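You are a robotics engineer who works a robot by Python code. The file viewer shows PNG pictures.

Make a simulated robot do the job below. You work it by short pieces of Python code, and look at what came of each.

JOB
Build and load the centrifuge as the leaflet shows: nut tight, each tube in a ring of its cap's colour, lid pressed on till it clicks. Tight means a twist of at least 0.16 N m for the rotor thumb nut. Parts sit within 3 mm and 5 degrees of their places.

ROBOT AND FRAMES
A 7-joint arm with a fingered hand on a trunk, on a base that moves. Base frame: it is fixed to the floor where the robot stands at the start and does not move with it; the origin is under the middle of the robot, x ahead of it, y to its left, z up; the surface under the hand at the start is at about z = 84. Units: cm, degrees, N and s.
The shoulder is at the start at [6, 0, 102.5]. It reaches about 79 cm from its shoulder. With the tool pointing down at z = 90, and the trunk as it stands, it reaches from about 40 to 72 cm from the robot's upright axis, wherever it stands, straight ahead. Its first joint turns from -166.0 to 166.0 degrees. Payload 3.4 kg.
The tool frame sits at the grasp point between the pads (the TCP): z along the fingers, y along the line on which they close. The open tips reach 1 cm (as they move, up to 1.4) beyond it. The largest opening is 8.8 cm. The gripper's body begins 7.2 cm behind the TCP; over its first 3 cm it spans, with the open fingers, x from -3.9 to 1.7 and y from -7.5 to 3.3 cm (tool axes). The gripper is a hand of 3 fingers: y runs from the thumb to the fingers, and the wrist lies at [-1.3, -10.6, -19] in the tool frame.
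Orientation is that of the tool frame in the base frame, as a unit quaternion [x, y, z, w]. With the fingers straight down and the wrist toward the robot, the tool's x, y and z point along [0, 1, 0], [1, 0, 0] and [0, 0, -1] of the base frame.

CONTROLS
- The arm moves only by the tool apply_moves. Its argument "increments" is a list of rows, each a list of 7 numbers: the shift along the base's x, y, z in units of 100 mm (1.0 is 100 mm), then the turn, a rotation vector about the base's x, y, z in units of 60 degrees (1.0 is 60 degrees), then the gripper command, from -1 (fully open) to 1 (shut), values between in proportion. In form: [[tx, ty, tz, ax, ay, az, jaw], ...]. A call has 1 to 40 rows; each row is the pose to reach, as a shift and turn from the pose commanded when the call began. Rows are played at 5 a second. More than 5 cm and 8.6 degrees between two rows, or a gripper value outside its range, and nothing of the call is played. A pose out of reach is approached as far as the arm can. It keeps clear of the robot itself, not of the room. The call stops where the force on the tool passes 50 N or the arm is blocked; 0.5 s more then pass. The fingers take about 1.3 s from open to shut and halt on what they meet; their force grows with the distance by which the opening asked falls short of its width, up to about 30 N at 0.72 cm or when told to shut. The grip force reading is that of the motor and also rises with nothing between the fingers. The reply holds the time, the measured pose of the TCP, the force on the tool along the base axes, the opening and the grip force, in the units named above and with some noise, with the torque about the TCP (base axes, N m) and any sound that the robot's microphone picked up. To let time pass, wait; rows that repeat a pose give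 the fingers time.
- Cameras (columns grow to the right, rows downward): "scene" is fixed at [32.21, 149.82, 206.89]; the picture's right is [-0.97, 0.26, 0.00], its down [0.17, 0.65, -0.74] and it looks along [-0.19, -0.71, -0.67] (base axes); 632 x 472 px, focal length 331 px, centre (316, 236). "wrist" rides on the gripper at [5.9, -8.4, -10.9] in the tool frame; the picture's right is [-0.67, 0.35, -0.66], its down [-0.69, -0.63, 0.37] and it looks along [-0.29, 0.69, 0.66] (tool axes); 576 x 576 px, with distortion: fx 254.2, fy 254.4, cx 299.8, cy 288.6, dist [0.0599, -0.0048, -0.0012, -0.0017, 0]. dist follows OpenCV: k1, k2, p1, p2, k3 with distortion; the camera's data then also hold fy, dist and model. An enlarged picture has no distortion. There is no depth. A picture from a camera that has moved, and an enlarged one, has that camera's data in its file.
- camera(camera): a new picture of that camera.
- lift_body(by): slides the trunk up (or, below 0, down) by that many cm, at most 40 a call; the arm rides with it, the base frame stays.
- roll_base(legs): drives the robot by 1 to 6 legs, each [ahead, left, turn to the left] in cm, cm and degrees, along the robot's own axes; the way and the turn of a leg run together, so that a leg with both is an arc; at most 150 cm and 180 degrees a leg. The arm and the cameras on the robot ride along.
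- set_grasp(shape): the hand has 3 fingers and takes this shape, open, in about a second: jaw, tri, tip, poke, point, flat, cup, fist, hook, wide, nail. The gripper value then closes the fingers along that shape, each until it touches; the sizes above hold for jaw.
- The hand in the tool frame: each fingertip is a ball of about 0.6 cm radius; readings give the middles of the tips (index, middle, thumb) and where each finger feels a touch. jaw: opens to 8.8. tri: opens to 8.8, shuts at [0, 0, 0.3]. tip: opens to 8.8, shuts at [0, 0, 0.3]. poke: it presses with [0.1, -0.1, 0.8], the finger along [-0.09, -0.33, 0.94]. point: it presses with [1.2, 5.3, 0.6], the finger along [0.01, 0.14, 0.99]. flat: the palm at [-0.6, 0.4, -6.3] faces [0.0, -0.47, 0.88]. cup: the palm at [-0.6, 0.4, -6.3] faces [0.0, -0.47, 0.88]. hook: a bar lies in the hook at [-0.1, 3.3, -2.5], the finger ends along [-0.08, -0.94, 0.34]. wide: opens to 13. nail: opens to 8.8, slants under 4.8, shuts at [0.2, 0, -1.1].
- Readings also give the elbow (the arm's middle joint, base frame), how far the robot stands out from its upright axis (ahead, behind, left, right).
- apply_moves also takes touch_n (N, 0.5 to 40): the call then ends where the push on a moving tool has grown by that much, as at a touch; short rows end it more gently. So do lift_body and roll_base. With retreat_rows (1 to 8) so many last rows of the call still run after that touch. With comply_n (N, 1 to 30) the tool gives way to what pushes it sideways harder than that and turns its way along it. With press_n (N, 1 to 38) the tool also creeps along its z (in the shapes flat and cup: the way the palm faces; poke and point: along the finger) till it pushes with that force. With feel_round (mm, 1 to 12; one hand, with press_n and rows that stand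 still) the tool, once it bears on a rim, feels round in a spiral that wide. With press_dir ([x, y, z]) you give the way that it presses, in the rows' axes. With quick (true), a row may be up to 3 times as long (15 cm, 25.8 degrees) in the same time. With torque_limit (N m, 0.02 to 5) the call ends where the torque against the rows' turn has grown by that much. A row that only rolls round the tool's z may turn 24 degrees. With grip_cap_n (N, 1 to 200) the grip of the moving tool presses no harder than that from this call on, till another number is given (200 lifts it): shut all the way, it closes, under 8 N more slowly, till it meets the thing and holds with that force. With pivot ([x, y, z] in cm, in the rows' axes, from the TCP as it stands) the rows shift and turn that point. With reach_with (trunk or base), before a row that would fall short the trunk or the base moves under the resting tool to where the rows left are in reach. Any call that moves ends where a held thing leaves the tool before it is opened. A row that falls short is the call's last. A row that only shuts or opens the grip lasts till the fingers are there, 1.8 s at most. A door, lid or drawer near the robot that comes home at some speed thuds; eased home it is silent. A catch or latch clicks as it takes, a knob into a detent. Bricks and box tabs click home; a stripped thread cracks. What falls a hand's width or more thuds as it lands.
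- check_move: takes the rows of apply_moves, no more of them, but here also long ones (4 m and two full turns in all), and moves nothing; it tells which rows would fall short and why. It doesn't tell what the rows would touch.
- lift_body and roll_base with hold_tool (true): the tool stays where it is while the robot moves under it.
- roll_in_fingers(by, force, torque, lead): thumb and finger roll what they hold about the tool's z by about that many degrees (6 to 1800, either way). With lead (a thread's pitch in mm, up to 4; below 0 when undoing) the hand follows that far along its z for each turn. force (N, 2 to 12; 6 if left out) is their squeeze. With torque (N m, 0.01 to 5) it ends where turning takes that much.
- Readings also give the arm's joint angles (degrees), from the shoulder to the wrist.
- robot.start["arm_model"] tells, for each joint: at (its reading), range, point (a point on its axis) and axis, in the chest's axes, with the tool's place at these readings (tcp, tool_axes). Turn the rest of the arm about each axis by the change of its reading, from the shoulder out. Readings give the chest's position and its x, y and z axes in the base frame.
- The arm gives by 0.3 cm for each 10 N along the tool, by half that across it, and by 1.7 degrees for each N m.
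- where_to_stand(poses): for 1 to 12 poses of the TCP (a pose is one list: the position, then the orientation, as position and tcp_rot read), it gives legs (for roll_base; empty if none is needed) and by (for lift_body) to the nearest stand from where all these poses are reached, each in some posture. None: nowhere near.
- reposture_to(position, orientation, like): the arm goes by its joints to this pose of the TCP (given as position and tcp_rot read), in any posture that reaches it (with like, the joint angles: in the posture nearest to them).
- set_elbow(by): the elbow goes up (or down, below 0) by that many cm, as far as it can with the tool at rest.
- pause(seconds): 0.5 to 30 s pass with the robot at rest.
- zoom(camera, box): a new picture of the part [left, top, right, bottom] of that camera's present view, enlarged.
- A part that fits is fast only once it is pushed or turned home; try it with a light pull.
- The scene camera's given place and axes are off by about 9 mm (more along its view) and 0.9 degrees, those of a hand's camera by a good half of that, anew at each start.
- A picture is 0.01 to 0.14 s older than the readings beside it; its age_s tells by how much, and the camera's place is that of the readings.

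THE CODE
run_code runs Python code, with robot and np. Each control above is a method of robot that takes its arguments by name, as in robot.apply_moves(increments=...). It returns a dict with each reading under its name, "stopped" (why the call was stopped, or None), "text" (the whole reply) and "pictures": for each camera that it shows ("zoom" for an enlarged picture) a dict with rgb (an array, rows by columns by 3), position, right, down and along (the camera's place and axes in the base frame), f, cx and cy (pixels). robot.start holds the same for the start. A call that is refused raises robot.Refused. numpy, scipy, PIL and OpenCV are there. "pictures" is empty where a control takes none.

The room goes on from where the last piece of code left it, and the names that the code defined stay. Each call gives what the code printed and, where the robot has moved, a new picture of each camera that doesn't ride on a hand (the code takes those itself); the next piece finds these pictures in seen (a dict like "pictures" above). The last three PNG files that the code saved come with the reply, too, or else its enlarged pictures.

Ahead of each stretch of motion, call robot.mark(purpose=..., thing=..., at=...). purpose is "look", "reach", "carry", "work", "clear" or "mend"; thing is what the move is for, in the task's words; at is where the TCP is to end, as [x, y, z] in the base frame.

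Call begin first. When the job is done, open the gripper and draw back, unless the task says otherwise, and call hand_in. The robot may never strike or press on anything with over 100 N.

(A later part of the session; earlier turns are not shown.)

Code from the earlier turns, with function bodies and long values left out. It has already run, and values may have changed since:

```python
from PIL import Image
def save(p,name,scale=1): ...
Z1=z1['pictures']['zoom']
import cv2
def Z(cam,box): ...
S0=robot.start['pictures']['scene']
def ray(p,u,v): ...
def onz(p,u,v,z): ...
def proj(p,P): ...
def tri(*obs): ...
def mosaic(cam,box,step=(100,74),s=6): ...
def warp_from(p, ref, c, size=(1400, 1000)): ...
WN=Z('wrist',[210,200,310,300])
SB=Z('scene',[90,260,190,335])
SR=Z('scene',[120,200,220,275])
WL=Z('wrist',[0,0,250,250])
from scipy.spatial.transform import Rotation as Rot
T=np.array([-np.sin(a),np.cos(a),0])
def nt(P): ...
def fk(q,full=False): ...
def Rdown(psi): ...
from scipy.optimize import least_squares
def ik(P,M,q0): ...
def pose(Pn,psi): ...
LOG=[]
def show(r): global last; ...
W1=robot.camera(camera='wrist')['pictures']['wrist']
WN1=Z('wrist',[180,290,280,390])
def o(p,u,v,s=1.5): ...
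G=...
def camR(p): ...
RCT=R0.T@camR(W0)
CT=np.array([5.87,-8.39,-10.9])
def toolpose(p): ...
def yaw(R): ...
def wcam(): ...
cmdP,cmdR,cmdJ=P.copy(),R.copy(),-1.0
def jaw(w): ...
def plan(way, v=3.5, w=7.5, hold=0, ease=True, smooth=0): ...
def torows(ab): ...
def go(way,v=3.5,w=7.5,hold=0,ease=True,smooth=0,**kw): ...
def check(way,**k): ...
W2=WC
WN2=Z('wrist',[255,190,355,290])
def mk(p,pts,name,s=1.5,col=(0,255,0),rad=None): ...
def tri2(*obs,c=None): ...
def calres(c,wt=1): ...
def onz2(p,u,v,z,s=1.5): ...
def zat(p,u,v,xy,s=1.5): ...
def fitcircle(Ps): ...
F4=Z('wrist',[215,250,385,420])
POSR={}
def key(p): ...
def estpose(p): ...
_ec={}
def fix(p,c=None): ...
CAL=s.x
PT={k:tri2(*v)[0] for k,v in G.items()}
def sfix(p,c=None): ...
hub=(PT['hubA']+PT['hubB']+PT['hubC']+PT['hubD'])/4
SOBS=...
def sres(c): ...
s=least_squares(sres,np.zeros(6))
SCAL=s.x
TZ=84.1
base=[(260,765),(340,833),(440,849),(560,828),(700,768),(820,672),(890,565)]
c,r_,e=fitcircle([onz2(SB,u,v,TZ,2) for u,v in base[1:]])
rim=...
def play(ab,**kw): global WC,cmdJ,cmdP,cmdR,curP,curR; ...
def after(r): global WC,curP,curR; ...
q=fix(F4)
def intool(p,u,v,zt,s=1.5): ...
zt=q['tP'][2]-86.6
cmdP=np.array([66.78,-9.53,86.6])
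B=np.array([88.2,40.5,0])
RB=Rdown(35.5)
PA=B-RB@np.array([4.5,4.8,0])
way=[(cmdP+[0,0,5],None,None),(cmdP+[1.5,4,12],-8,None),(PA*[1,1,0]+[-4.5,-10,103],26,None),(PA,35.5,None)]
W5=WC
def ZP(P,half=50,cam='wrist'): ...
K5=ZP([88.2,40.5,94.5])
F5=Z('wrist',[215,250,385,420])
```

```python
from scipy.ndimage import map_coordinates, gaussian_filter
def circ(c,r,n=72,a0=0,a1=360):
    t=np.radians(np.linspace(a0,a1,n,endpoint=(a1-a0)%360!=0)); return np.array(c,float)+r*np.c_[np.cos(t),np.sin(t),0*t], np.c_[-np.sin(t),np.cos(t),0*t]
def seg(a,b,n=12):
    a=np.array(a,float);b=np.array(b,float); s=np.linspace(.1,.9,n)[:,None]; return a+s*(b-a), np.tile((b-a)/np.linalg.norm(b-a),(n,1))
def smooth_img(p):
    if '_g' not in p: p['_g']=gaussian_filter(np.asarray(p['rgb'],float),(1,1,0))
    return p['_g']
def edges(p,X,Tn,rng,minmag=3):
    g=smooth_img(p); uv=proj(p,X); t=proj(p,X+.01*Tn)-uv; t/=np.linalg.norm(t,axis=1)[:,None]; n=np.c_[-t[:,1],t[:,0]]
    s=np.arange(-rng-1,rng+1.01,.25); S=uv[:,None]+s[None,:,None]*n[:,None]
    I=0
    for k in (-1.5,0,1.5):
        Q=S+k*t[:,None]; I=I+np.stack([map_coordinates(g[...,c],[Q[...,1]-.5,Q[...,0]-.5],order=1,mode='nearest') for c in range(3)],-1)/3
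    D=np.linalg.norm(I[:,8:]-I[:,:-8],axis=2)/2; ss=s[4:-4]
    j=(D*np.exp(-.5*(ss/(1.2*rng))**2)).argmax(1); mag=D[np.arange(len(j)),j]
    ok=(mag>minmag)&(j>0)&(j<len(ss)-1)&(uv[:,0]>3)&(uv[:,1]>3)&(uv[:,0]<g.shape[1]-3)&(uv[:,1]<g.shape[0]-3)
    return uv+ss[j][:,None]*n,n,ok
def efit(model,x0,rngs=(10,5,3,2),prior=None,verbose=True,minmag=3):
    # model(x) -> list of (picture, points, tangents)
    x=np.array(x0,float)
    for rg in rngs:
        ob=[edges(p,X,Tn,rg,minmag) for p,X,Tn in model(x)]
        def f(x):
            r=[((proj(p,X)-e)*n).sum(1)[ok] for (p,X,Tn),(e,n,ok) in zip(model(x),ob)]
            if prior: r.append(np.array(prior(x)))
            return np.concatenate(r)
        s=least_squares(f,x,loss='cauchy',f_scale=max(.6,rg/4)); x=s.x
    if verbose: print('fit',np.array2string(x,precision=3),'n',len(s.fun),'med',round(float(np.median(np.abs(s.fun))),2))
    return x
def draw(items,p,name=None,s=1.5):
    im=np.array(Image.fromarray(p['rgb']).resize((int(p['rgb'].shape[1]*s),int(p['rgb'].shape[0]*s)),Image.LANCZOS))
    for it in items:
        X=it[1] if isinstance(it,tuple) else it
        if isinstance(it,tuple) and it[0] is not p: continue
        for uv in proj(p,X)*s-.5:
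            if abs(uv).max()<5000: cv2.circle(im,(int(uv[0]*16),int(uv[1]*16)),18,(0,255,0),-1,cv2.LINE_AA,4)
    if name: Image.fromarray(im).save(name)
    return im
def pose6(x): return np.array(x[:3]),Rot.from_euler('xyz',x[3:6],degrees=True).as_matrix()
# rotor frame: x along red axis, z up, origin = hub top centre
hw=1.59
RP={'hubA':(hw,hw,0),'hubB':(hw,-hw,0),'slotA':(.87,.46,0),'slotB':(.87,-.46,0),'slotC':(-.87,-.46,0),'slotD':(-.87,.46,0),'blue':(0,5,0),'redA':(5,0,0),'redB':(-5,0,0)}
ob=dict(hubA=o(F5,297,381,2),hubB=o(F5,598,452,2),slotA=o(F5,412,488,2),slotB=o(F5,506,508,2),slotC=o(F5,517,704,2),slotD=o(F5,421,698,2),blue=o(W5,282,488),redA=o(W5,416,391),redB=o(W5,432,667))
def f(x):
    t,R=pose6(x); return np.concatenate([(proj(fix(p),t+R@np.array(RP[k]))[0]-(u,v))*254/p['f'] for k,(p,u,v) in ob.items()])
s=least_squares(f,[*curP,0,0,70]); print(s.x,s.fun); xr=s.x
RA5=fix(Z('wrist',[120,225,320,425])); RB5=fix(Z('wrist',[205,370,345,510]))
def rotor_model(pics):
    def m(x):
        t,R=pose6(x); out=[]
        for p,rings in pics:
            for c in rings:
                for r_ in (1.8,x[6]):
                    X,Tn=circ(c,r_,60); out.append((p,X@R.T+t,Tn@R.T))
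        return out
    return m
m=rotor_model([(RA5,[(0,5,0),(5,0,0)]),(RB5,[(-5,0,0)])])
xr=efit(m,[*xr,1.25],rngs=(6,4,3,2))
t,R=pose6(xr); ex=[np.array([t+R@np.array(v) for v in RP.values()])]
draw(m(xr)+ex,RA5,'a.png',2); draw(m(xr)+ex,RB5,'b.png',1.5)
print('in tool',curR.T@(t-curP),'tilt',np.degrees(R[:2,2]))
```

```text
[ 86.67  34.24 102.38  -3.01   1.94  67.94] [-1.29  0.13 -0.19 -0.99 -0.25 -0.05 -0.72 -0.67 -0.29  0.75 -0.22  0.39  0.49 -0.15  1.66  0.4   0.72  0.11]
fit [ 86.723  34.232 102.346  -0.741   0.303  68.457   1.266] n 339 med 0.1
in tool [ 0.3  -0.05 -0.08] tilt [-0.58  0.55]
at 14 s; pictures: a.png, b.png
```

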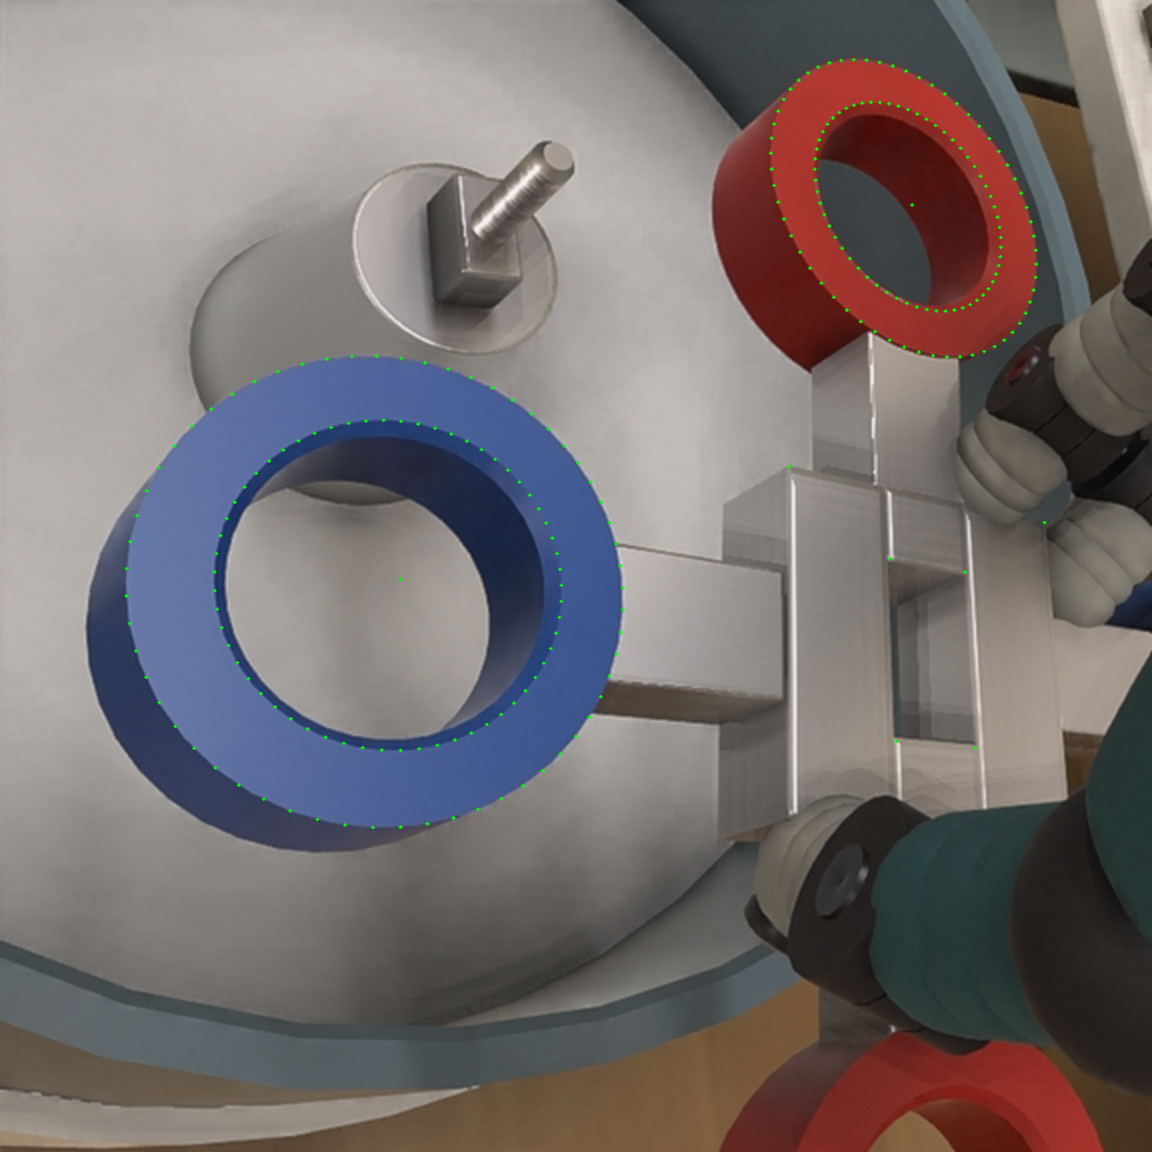

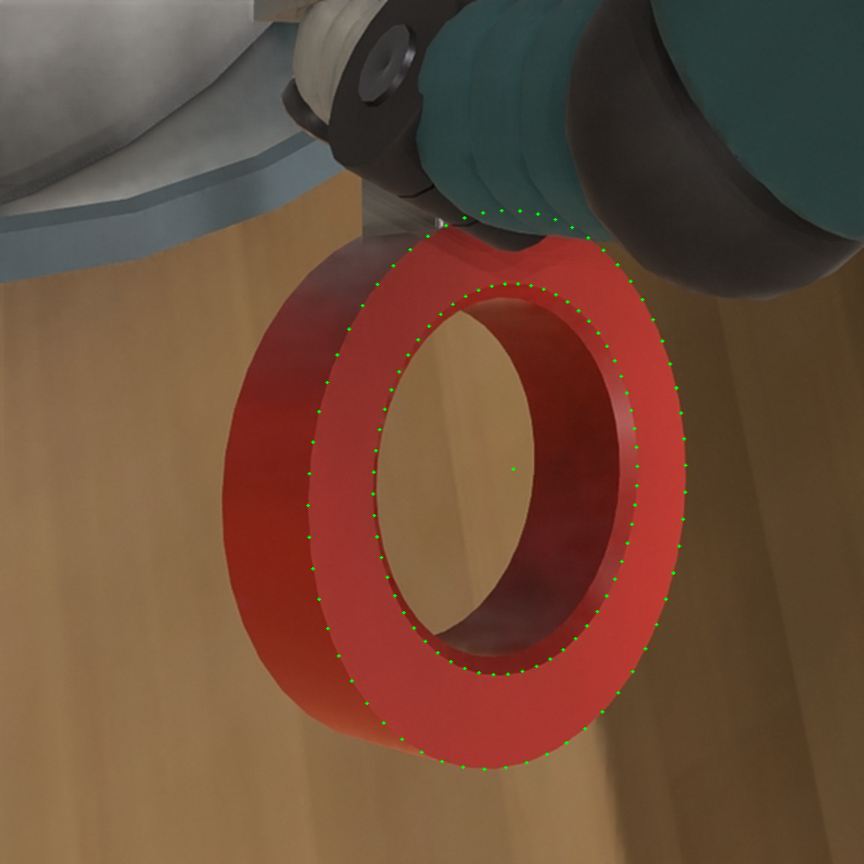

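```python
t,R=pose6(xr); ROT_t=curR.T@(t-curP); ROT_R=curR.T@R
X,e=tri2(o(K5,469,163),o(SB,438,348,2)); print('stud top',X,e); ST_=X
SB5=fix(ZP([88.2,40.5,93],half=50,cam='scene')); 
K5f=fix(K5)
print('cone top',[ (z,fitcircle([onz2(K5,u,v,z) for u,v in [(161,280),(200,200),(280,174),(467,350),(430,430),(345,458),(230,415)]])) for z in (93,93.4,93.8)])
for z in (94.2,94.4,94.6):
    a_,b_,c_=[onz2(K5,u,v,z) for u,v in [(322,191),(333,337),(415,344)]]
    print(z,(a_+c_)/2,np.linalg.norm(a_-b_),np.linalg.norm(b_-c_),np.degrees(np.arctan2(*(a_-b_)[1::-1])),np.degrees(np.arctan2(*(c_-b_)[1::-1])))
for z in (93.4,):
    a_,b_,c_=[onz2(K5,u,v,z) for u,v in [(274,238),(286,381),(372,390)]]
    print(z,(a_+c_)/2,np.linalg.norm(a_-b_),np.linalg.norm(b_-c_),np.degrees(np.arctan2(*(a_-b_)[1::-1])),np.degrees(np.arctan2(*(c_-b_)[1::-1])))
W5f=fix(W5); BW5=fix(Z('wrist',[0,110,330,440]))
def bowl(x):
    return [(p,*circ([x[0],x[1],x[2]],x[3],120,a0,a1)) for p,a0,a1 in [(BW5,20,230),(SB5,0,360)]]
xb=efit(bowl,[88.2,40.5,95.3,10.85],rngs=(5,3,2))
draw(bowl(xb),BW5,'a.png',2); draw(bowl(xb),SB5,'b.png',2)
```

```text
stud top [87.45 41.77 97.79] [0.03, 0.03]
cone top [(93, (array([88.31, 42.43]), np.float64(1.6011992457752797), np.float64(0.0041735631304594695))), (93.4, (array([88.09, 42.26]), np.float64(1.5696241580628694), np.float64(0.004091261928865878))), (93.8, (array([87.87, 42.1 ]), np.float64(1.5380490703505474), np.float64(0.004008960727276898)))]
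94.2 [88.29 42.4  94.2 ] 1.6006968287103551 0.8366069713165925 77.73525667859926 -9.532710627070585
94.4 [88.17 42.31 94.4 ] 1.5839218484092066 0.8278394987934212 77.73525667859963 -9.532710627070513
94.6 [88.06 42.22 94.6 ] 1.5671468681080611 0.8190720262702511 77.73525667859948 -9.532710627070928
93.4 [88.11 42.26 93.4 ] 1.5794796824015787 0.8769840912757245 78.60644185182251 -11.69287478284529
fit [88.274 40.345 95.293 10.896] n 133 med 0.06
at 14 s; pictures: a.png, b.png
```

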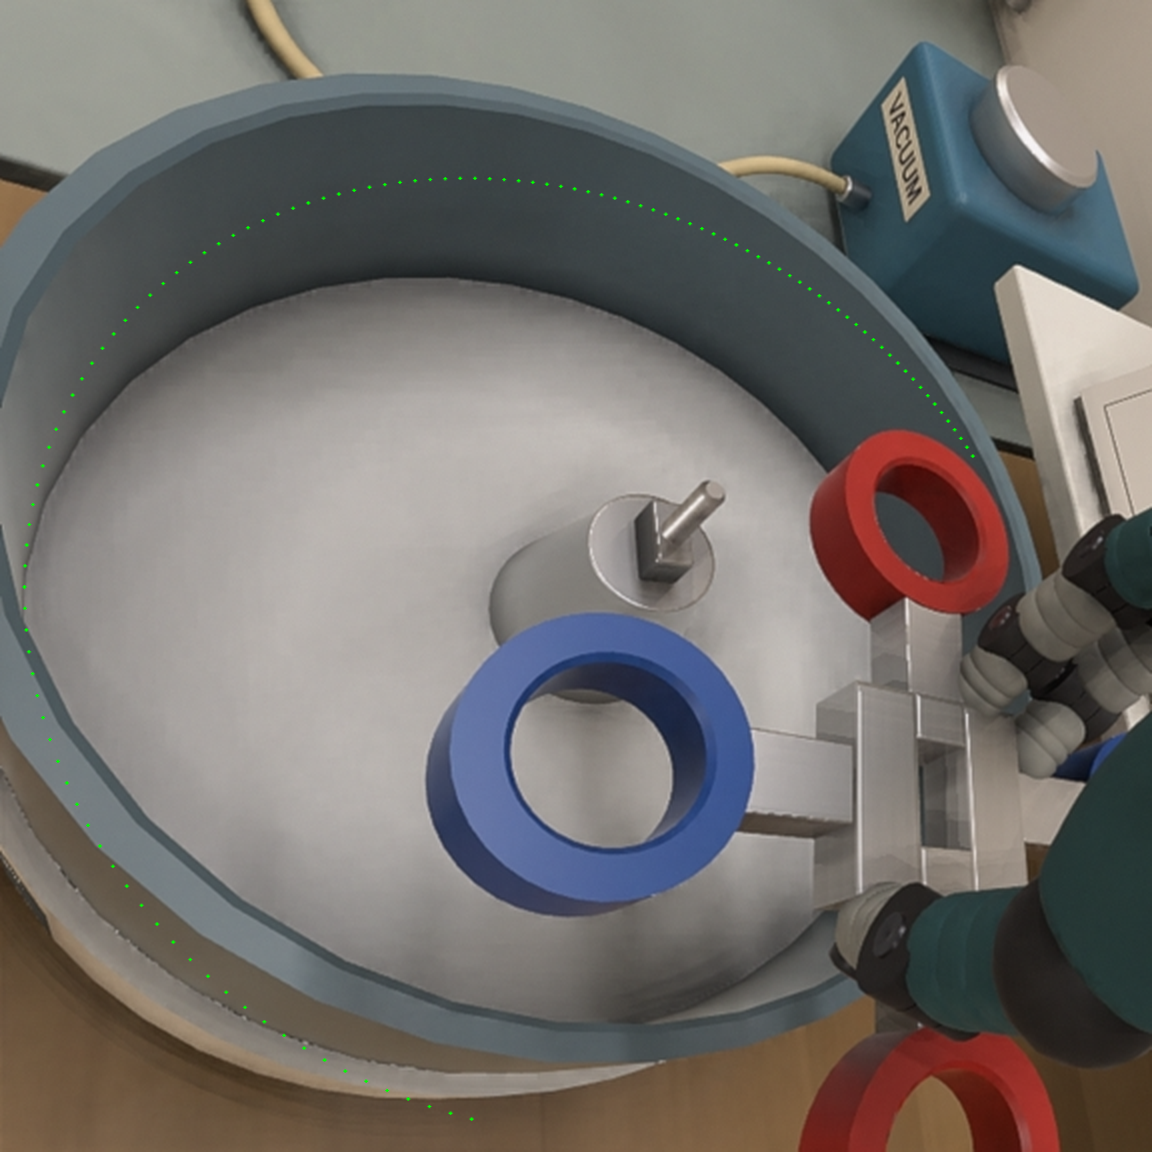

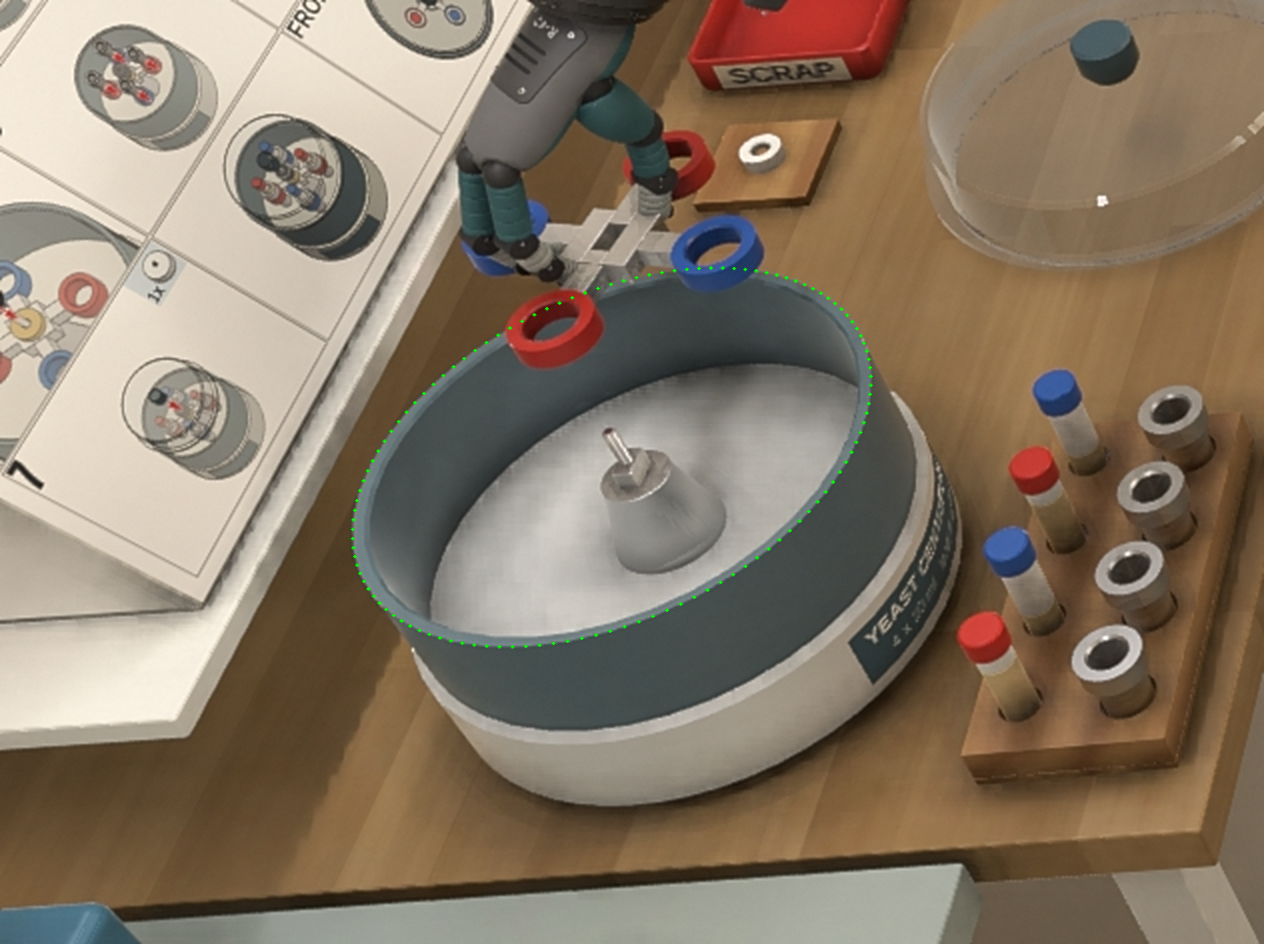

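```python
m=rotor_model([(SB5,[(0,5,0),(5,0,0)])])
x2=efit(lambda d:m(np.r_[xr[:3]+d[0]*SB5['right']+d[1]*SB5['down'],xr[3:]]),[0,0],rngs=(4,3,2))
def bowl(x):
    return [(p,*circ([x[0],x[1],x[2]],x[3],120,a0,a1)) for p,a0,a1 in [(BW5,20,330),(SB5,0,360)]]
xb=efit(bowl,[87.45,41.77,96.7,10.72],rngs=(8,5,3,2))
def spind(x): return [(K5f,*circ([x[0],x[1],x[2]],x[3],60,100,350))]
xs=efit(lambda x:spind([x[0],x[1],94.6,x[2]]),[87.45,41.77,1.48],rngs=(6,3,2))
for nm,(u,v) in dict(studtop=(469,163),keytop=(368,267),conetop=(319,312)).items(): print(nm,zat(K5,u,v,xb))
draw(bowl(xb),BW5,'a.png',2); draw(bowl(xb)+m(xr),SB5,'b.png',2); draw(spind([xs[0],xs[1],94.6,xs[2]]),K5f,'c.png')
```

```text
fit [-0.106 -0.12 ] n 240 med 0.25
fit [87.506 41.747 96.687 10.748] n 205 med 0.49
fit [87.458 41.766  1.468] n 60 med 0.23
studtop (np.float64(97.71349355213489), np.float64(0.06948514937156332))
keytop (np.float64(95.60905690599746), np.float64(0.05622387489881857))
conetop (np.float64(94.54150453377522), np.float64(0.08407548878153236))
at 14 s; pictures: a.png, b.png, c.png
```

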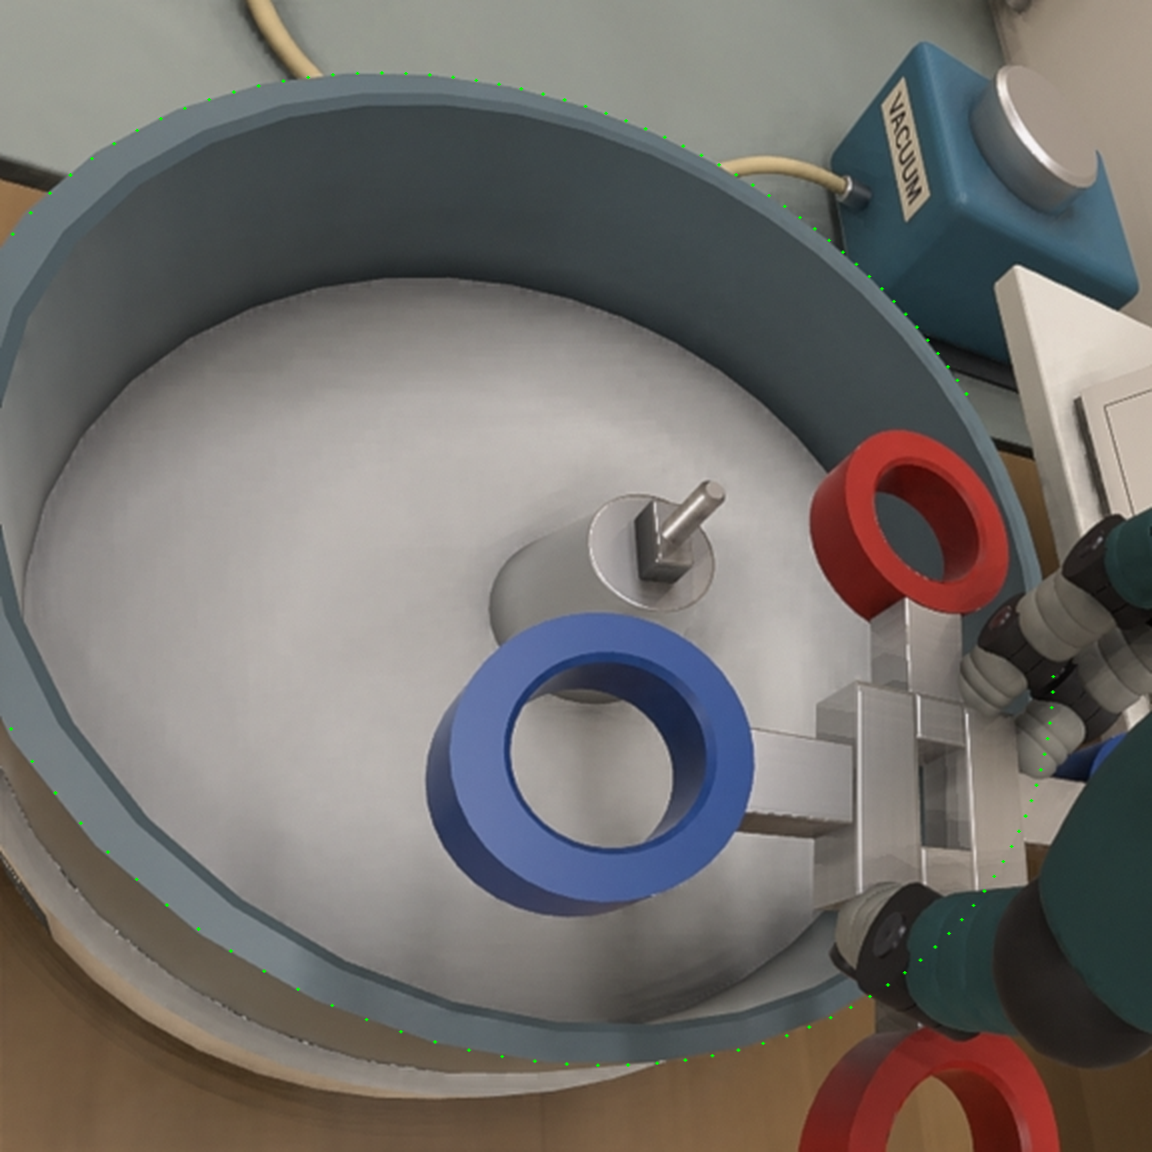

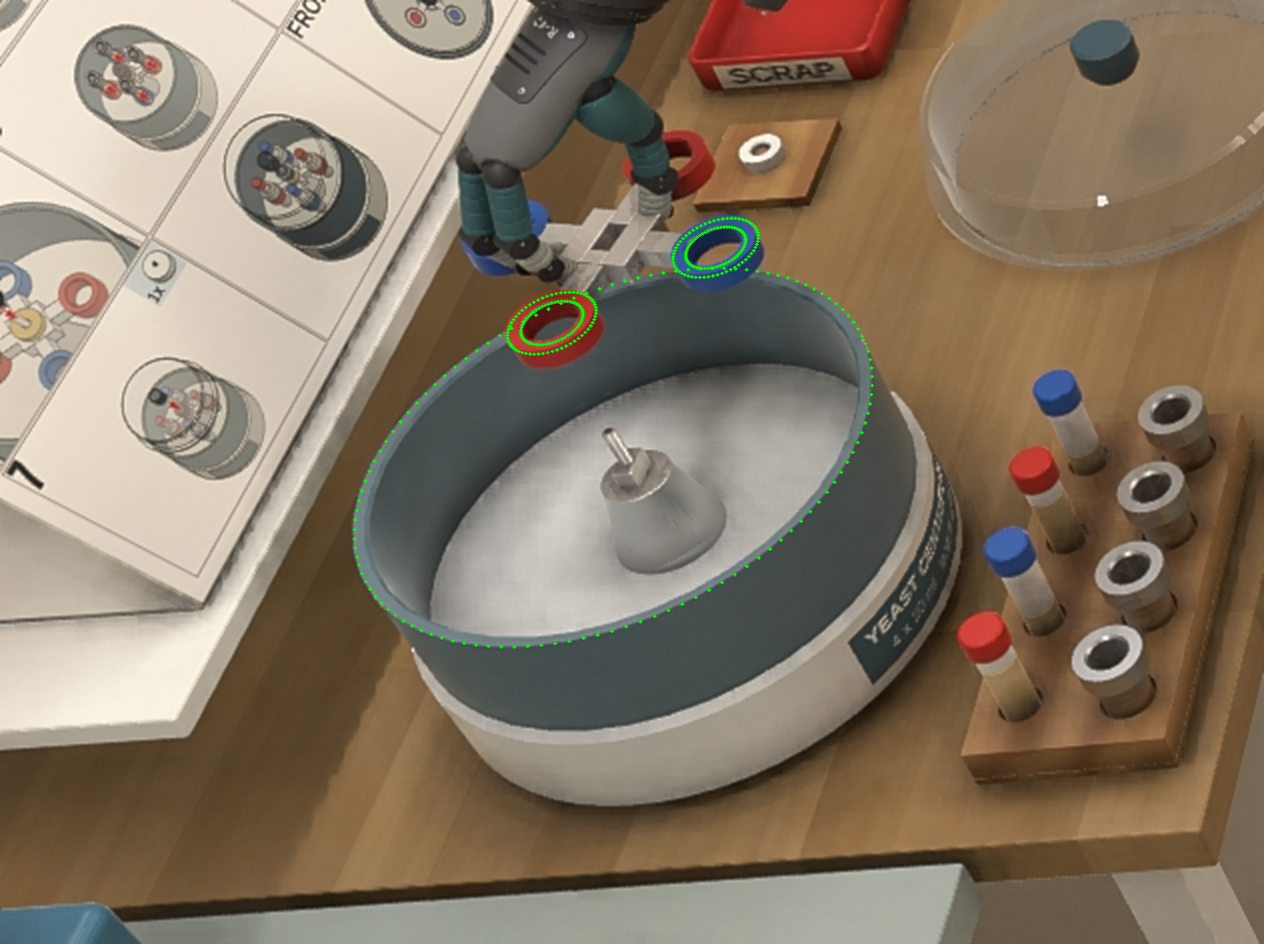

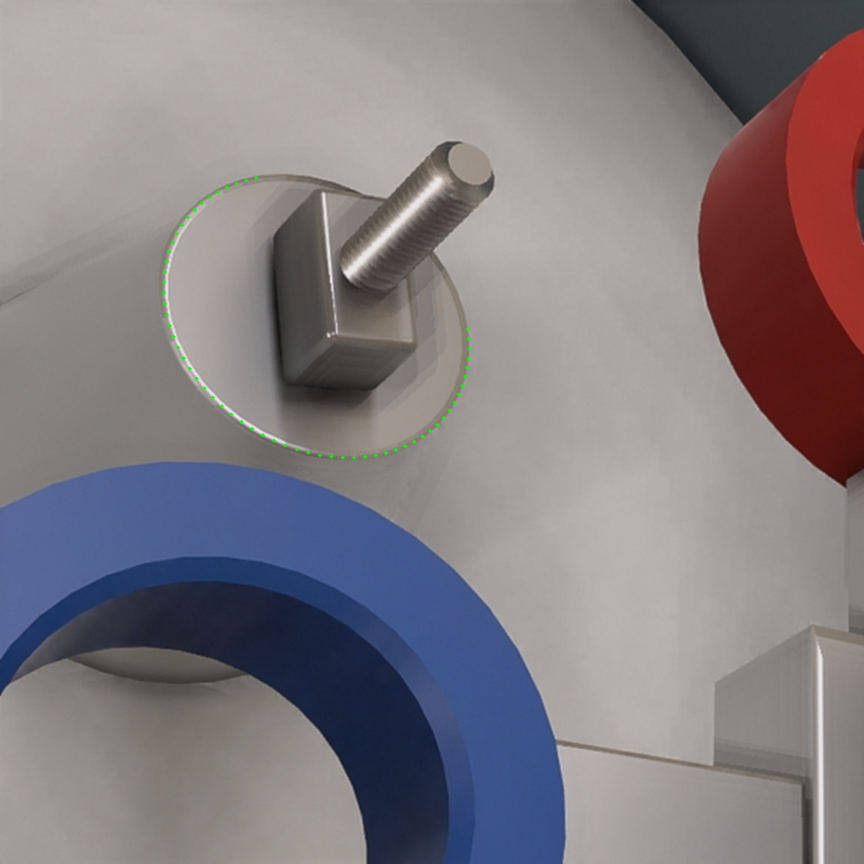

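```python
SBc=dict(SB5); SBc['position']=SB5['position']+0.106*SB5['right']+0.12*SB5['down']
def bowl(x):
    return [(p,*circ([x[0],x[1],x[2]],x[3],120,a0,a1)) for p,a0,a1 in [(BW5,20,330),(SBc,0,360)]]
xb=efit(bowl,xb,rngs=(3,2))
for nm,(u,v) in dict(studtop=(469,163),keytop=(368,267),conetop=(319,312)).items(): print(nm,zat(K5,u,v,xb))
SP=np.array([87.53,41.83,0])
def toolfor(c,ang,t_in,R_in):
    Ro=Rot.from_euler('z',ang,degrees=True).as_matrix(); Rt=Ro@R_in.T; return np.array(c)-Rt@t_in,Rt
P1,R1=toolfor(SP+[0,0,100.3],78.2,ROT_t,ROT_R); print(P1,yaw(R1))
robot.mark(purpose='carry',thing='rotor',at=[float(x) for x in P1-[0,0,4.6]])
cmdP=(cmdP+curP)/2; cmdR=Rot.from_matrix(np.array([cmdR,curR])).mean().as_matrix()
r=go([(P1+[0,-1,0.6],None if 0 else R1,None),(P1,R1,None),(P1-[0,0,.7],R1,None)],v=2.2,w=4,smooth=1)
W6=WC; RA6=fix(Z('wrist',[120,225,320,425])); RB6=fix(Z('wrist',[205,370,345,510])); BW6=fix(Z('wrist',[0,150,380,530]))
m=rotor_model([(RA6,[(0,5,0),(5,0,0)]),(RB6,[(-5,0,0)])])
t=curP+curR@ROT_t; xr6=efit(m,[*t,*Rot.from_matrix(curR@ROT_R).as_euler('xyz',degrees=True),1.266],rngs=(6,4,3,2))
mb=lambda x:[(BW6,*circ(x[:3],xb[3],160,0,360))]
xb6=efit(mb,xb[:3],rngs=(5,3,2))
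draw(mb(xb6),BW6,'a.png',2); S6=ZP([87.5,41.8,97],half=40,cam='scene'); save(S6,'b.png',2)
```

```text
fit [87.495 41.803 96.594 10.768] n 205 med 0.15
studtop (np.float64(97.68269110262173), np.float64(0.01760213951726659))
keytop (np.float64(95.57416646603131), np.float64(0.004314659562046795))
conetop (np.float64(94.50433967111653), np.float64(0.032221375805277425))
[ 87.77  41.65 100.22] 45.23044095921714
{'stopped': None, 'time_s': 15.7, 'position': [87.79, 41.65, 99.44], 'tcp_rot': [0.38, 0.925, 0.0, -0.007], 'ft_force': [0.8, -0.1, -0.6], 'torque': [0.02, 0.01, -0.05], 'grip_width': 2.98, 'gripper_force': 13.7, 'fingertips': [[0.51, 2.08, 0.3], [-0.97, 2.02, 0.3], [0.06, -2.29, 0.25]], 'joint angles': [-17.4, 34.9, 18.1, 69.2, 9.5, 44.8, -32.6]}
{'touch': [[0.66, 1.89, 0.31], [-1.0, 1.58, 0.31], [0.07, -1.93, 0.18]], "joints allow a turn about the tool's z of": [100.0, -40.0]}
est [87.75 41.63 99.47] yaw 45.31 tilt [-0.7   0.31] | cmd [87.77 41.65 99.52] 45.23
fit [87.508 41.811 99.554 -0.016  0.011 78.201  1.265] n 336 med 0.07
fit [87.495 41.771 96.612] n 81 med 0.24
at 16 s; pictures: scene, a.png, b.png
```

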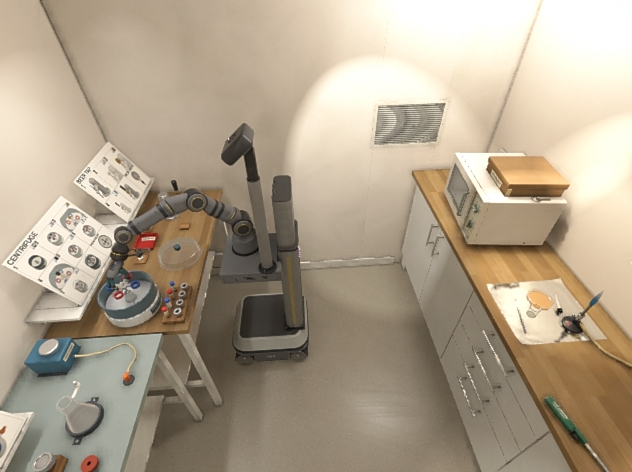

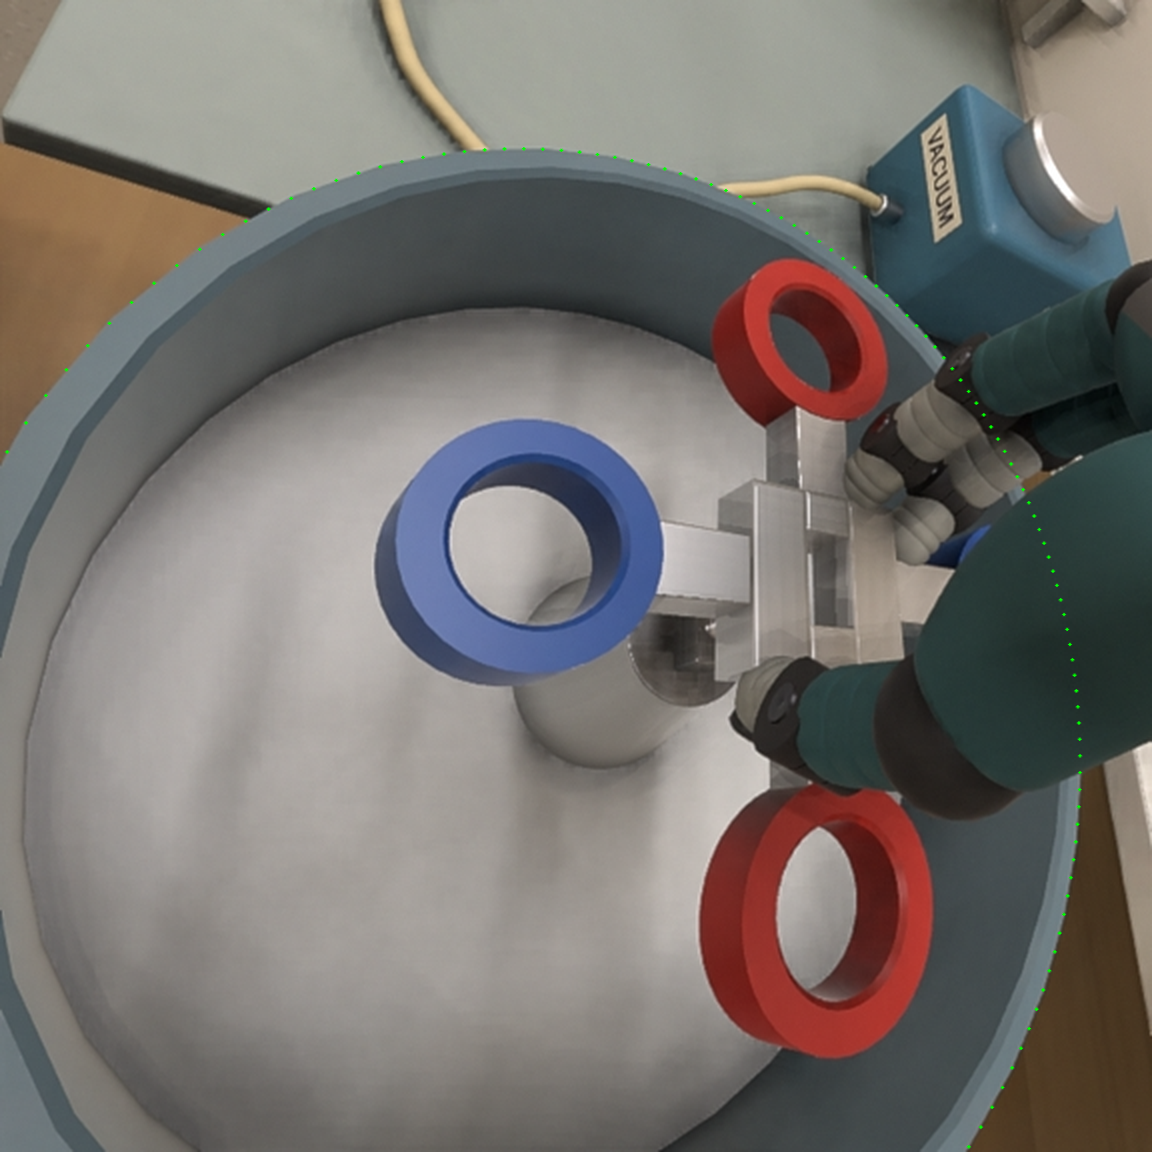

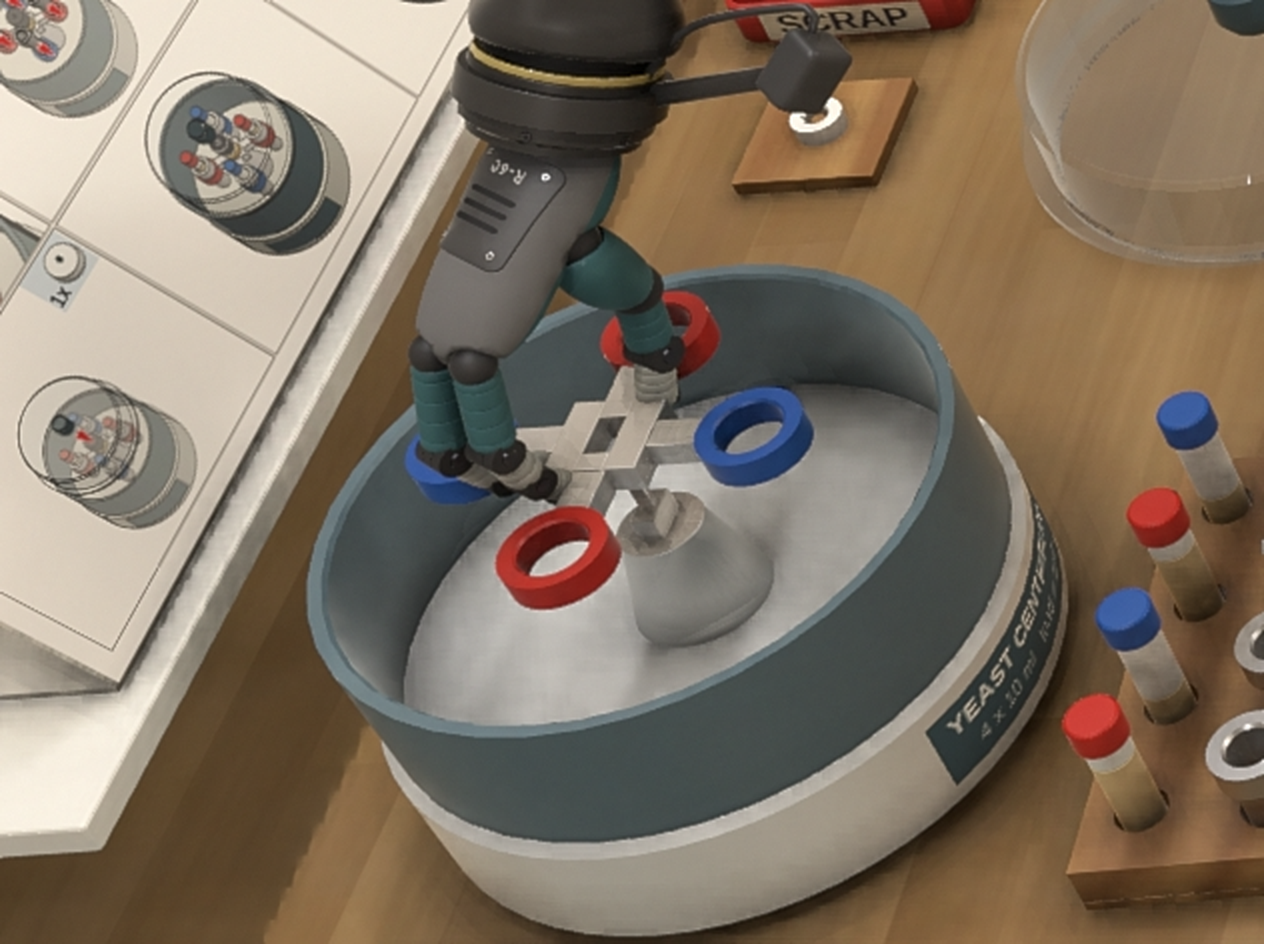

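```python
Pd=cmdP+np.array([-0.01,-0.035,0])
r=go([(Pd-[0,0,2.4],None,None),(Pd-[0,0,4.1],None,None)],v=0.35,ease=False,touch_n=4)
W7=WC; RA7=fix(Z('wrist',[120,225,320,425])); RB7=fix(Z('wrist',[205,370,345,510])); BW7=fix(Z('wrist',[0,150,380,530]))
m=rotor_model([(RA7,[(0,5,0),(5,0,0)]),(RB7,[(-5,0,0)])])
t=curP+curR@ROT_t; xr7=efit(m,[*t,*Rot.from_matrix(curR@ROT_R).as_euler('xyz',degrees=True),1.266],rngs=(8,6,4,3,2))
mb=lambda x:[(BW7,*circ(x[:3],xb[3],160,0,360))]
xb7=efit(mb,xb[:3],rngs=(5,3,2))
draw(m(xr7),RA7,'a.png',2); S7=ZP([87.5,41.8,97],half=40,cam='scene'); save(S7,'b.png',2)
```

```text
{'stopped': None, 'time_s': 18.5, 'position': [87.71, 41.53, 95.61], 'tcp_rot': [0.38, 0.925, 0.001, -0.006], 'ft_force': [0.2, 0.6, 1.8], 'torque': [0.05, -0.07, 0.02], 'grip_width': 2.97, 'gripper_force': 14.2, 'fingertips': [[0.51, 2.08, 0.3], [-0.97, 2.02, 0.3], [0.03, -2.29, 0.22]], 'joint angles': [-16.5, 36.9, 18.8, 73.8, 10.1, 38.6, -34.8]}
{'touch': [[0.58, 1.94, 0.33], [-1.02, 1.6, 0.37], [0.11, -1.99, 0.16]], "joints allow a turn about the tool's z of": [100.0, -40.0]}
est [87.73 41.56 95.57] yaw 45.30 tilt [-0.59  0.39] | cmd [87.76 41.62 95.42] 45.23
fit [87.497 41.712 95.677 -0.065  0.028 78.94   1.266] n 336 med 0.13
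fit [87.448 41.674 96.641] n 56 med 0.18
at 19 s; pictures: scene, a.png, b.png
```

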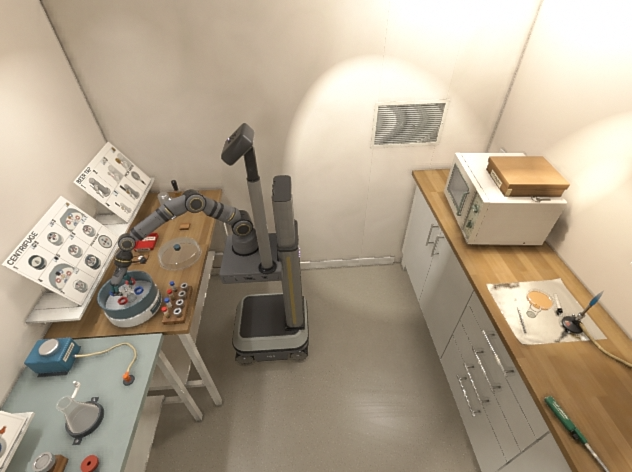

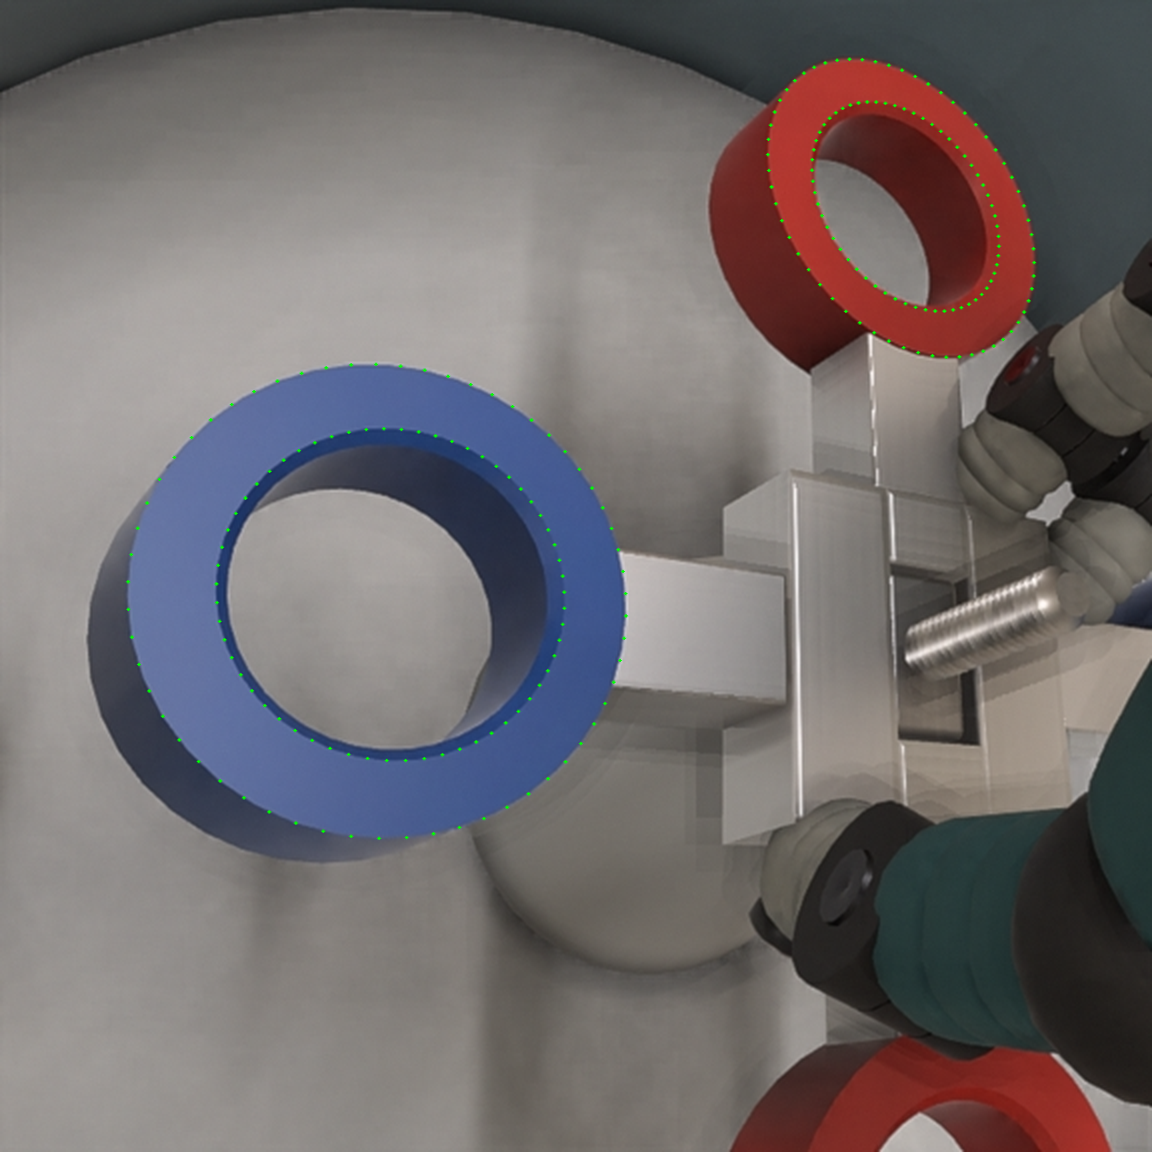

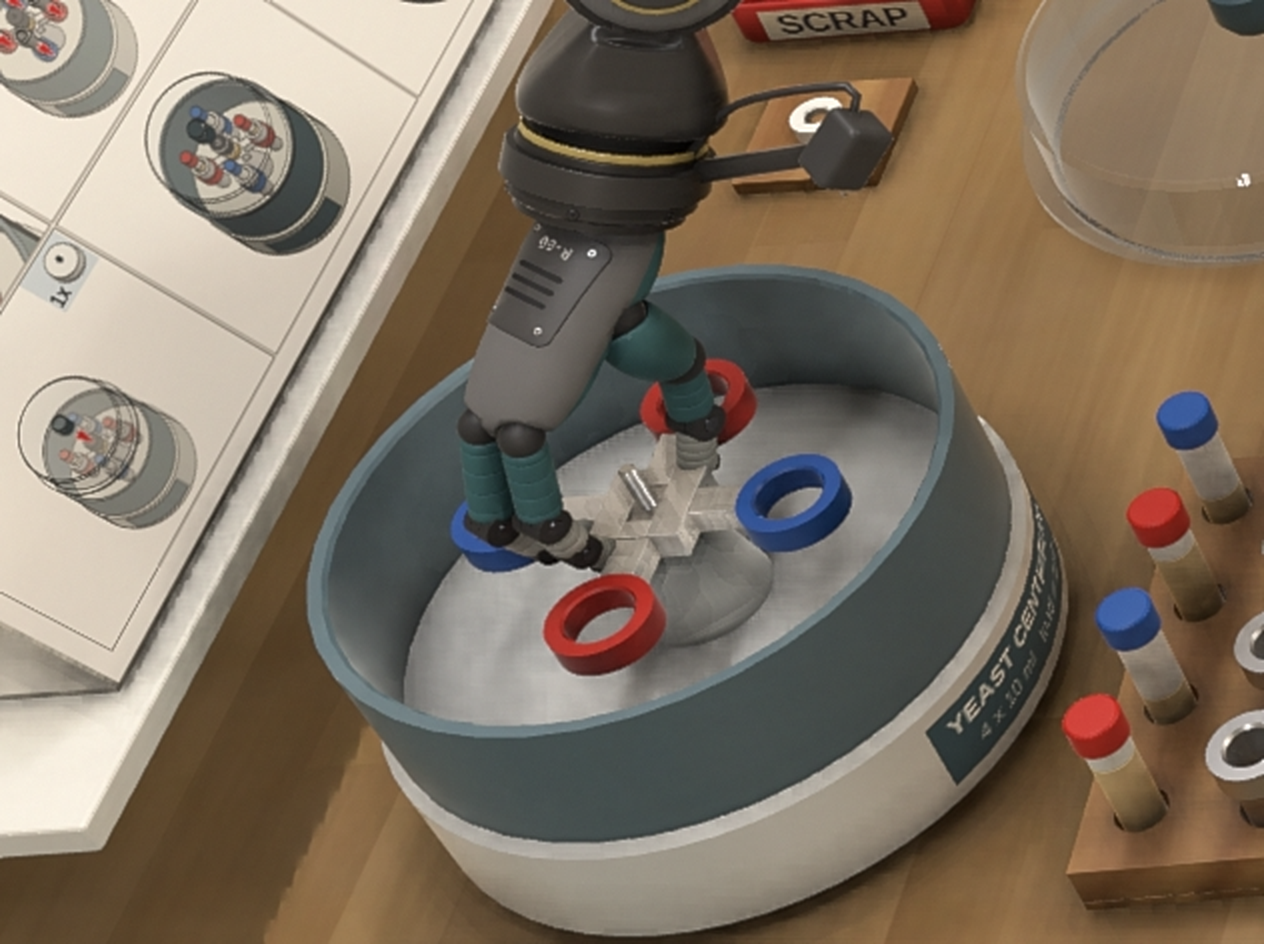

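```python
ROTC=np.array([87.49,41.75,95.68]); ROTA=78.9
def line_from(obs):
    # each obs: picture, two pixels -> plane; return line
    A=[];b=[]
    for p,(u1,v1),(u2,v2),s in obs:
        q=fix(p); o1,d1=ray(q,(u1+.5)/s,(v1+.5)/s); _,d2=ray(q,(u2+.5)/s,(v2+.5)/s); n=np.cross(d1,d2); n/=np.linalg.norm(n); A.append(n); b.append(n@o1)
    A=np.array(A);b=np.array(b)
    return [nt(np.linalg.lstsq(np.vstack([A,T]),np.r_[b,t],rcond=None)[0]) for t in (0,6,20)]
print('shelf bottom',line_from([(WN,(543,0),(864,455),1.5),(WN1,(525,0),(864,311),1.5),(W2,(303,0),(588,350),1.5)]))
print('shelf bottom b',line_from([(WN1,(525,0),(864,311),1.5),(W2,(303,0),(588,350),1.5)]))
print('shelf top',line_from([(WN,(578,0),(864,402),1.5),(WN1,(560,0),(864,272),1.5),(W2,(335,0),(610,350),1.5)]))
print('tray corner',nt(tri2(o(WN,338,165),o(WN1,266,140),o(W2,415,270))[0]), nt(tri2(o(WN,122,277),o(W1,265,520),o(W2,369,327))[0]))
WNs=[fix(p) for p in (WN,WN1,WN2)]
def cyl(p,c,r,h,n=48):
    # top circle + near bottom arc
    d=np.array(p['position'])-c; a=np.degrees(np.arctan2(d[1],d[0]))
    return [(p,*circ(c,r,n)),(p,*circ(np.array(c)-[0,0,h],r,n//2,a-70,a+70))]
mw=lambda x:sum([cyl(p,np.array(x[:3]),x[3],x[4]) for p in WNs],[])
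xw=efit(mw,[*PT['washer'],1.4,.5],rngs=(6,4,3,2)); xn=efit(mw,[*PT['nut'],1.42,1.7],rngs=(8,4,3,2))
draw(mw(xw)+mw(xn),WNs[2],'a.png')
def onplane_tool(p,u,v,x,s,P,R):
    oo,d=ray(fix(p),(u+.5)/s,(v+.5)/s); oo=R.T@(oo-P); d=R.T@d; return oo+d*(x-oo[0])/d[0]
HW=Z('wrist',[270,180,450,360]); save(HW,'b.png',1.5)
S7c=dict(fix(S7)); S7c['position']=S7c['position']+0.106*S7c['right']+0.12*S7c['down']
for nm,(u,v),x in [('iMCP',(522,438),.7),('mMCP',(481,428),-1.1),('iPIP',(547,527),.6),('mPIP',(500,530),-1.0),('iDIP',(586,551),.55)]:
    print(nm,onplane_tool(S7c,u,v,x,2,curP,curR))
```

```text
shelf bottom [array([93.32, -0.01, 92.67]), array([93.43,  5.99, 92.48]), array([93.68, 19.99, 92.04])]
shelf bottom b [array([93.24, -0.  , 92.34]), array([93.34,  6.  , 92.12]), array([93.56, 20.  , 91.6 ])]
shelf top [array([92.84, -0.01, 94.24]), array([92.78,  5.99, 94.12]), array([92.64, 19.99, 93.86])]
tray corner [90.07 11.17 86.49] [80.81 10.86 86.46]
fit [ 87.416 -12.477  86.221   1.397   0.501] n 213 med 0.25
fit [ 86.434 -16.56   87.342   1.448   1.584] n 196 med 0.25
iMCP [ 0.7   2.35 -6.44]
mMCP [-1.1   2.7  -6.34]
iPIP [ 0.6   3.22 -2.45]
mPIP [-1.    4.04 -2.25]
iDIP [ 0.55  2.6  -0.37]
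at 19 s; pictures: a.png, b.png
```

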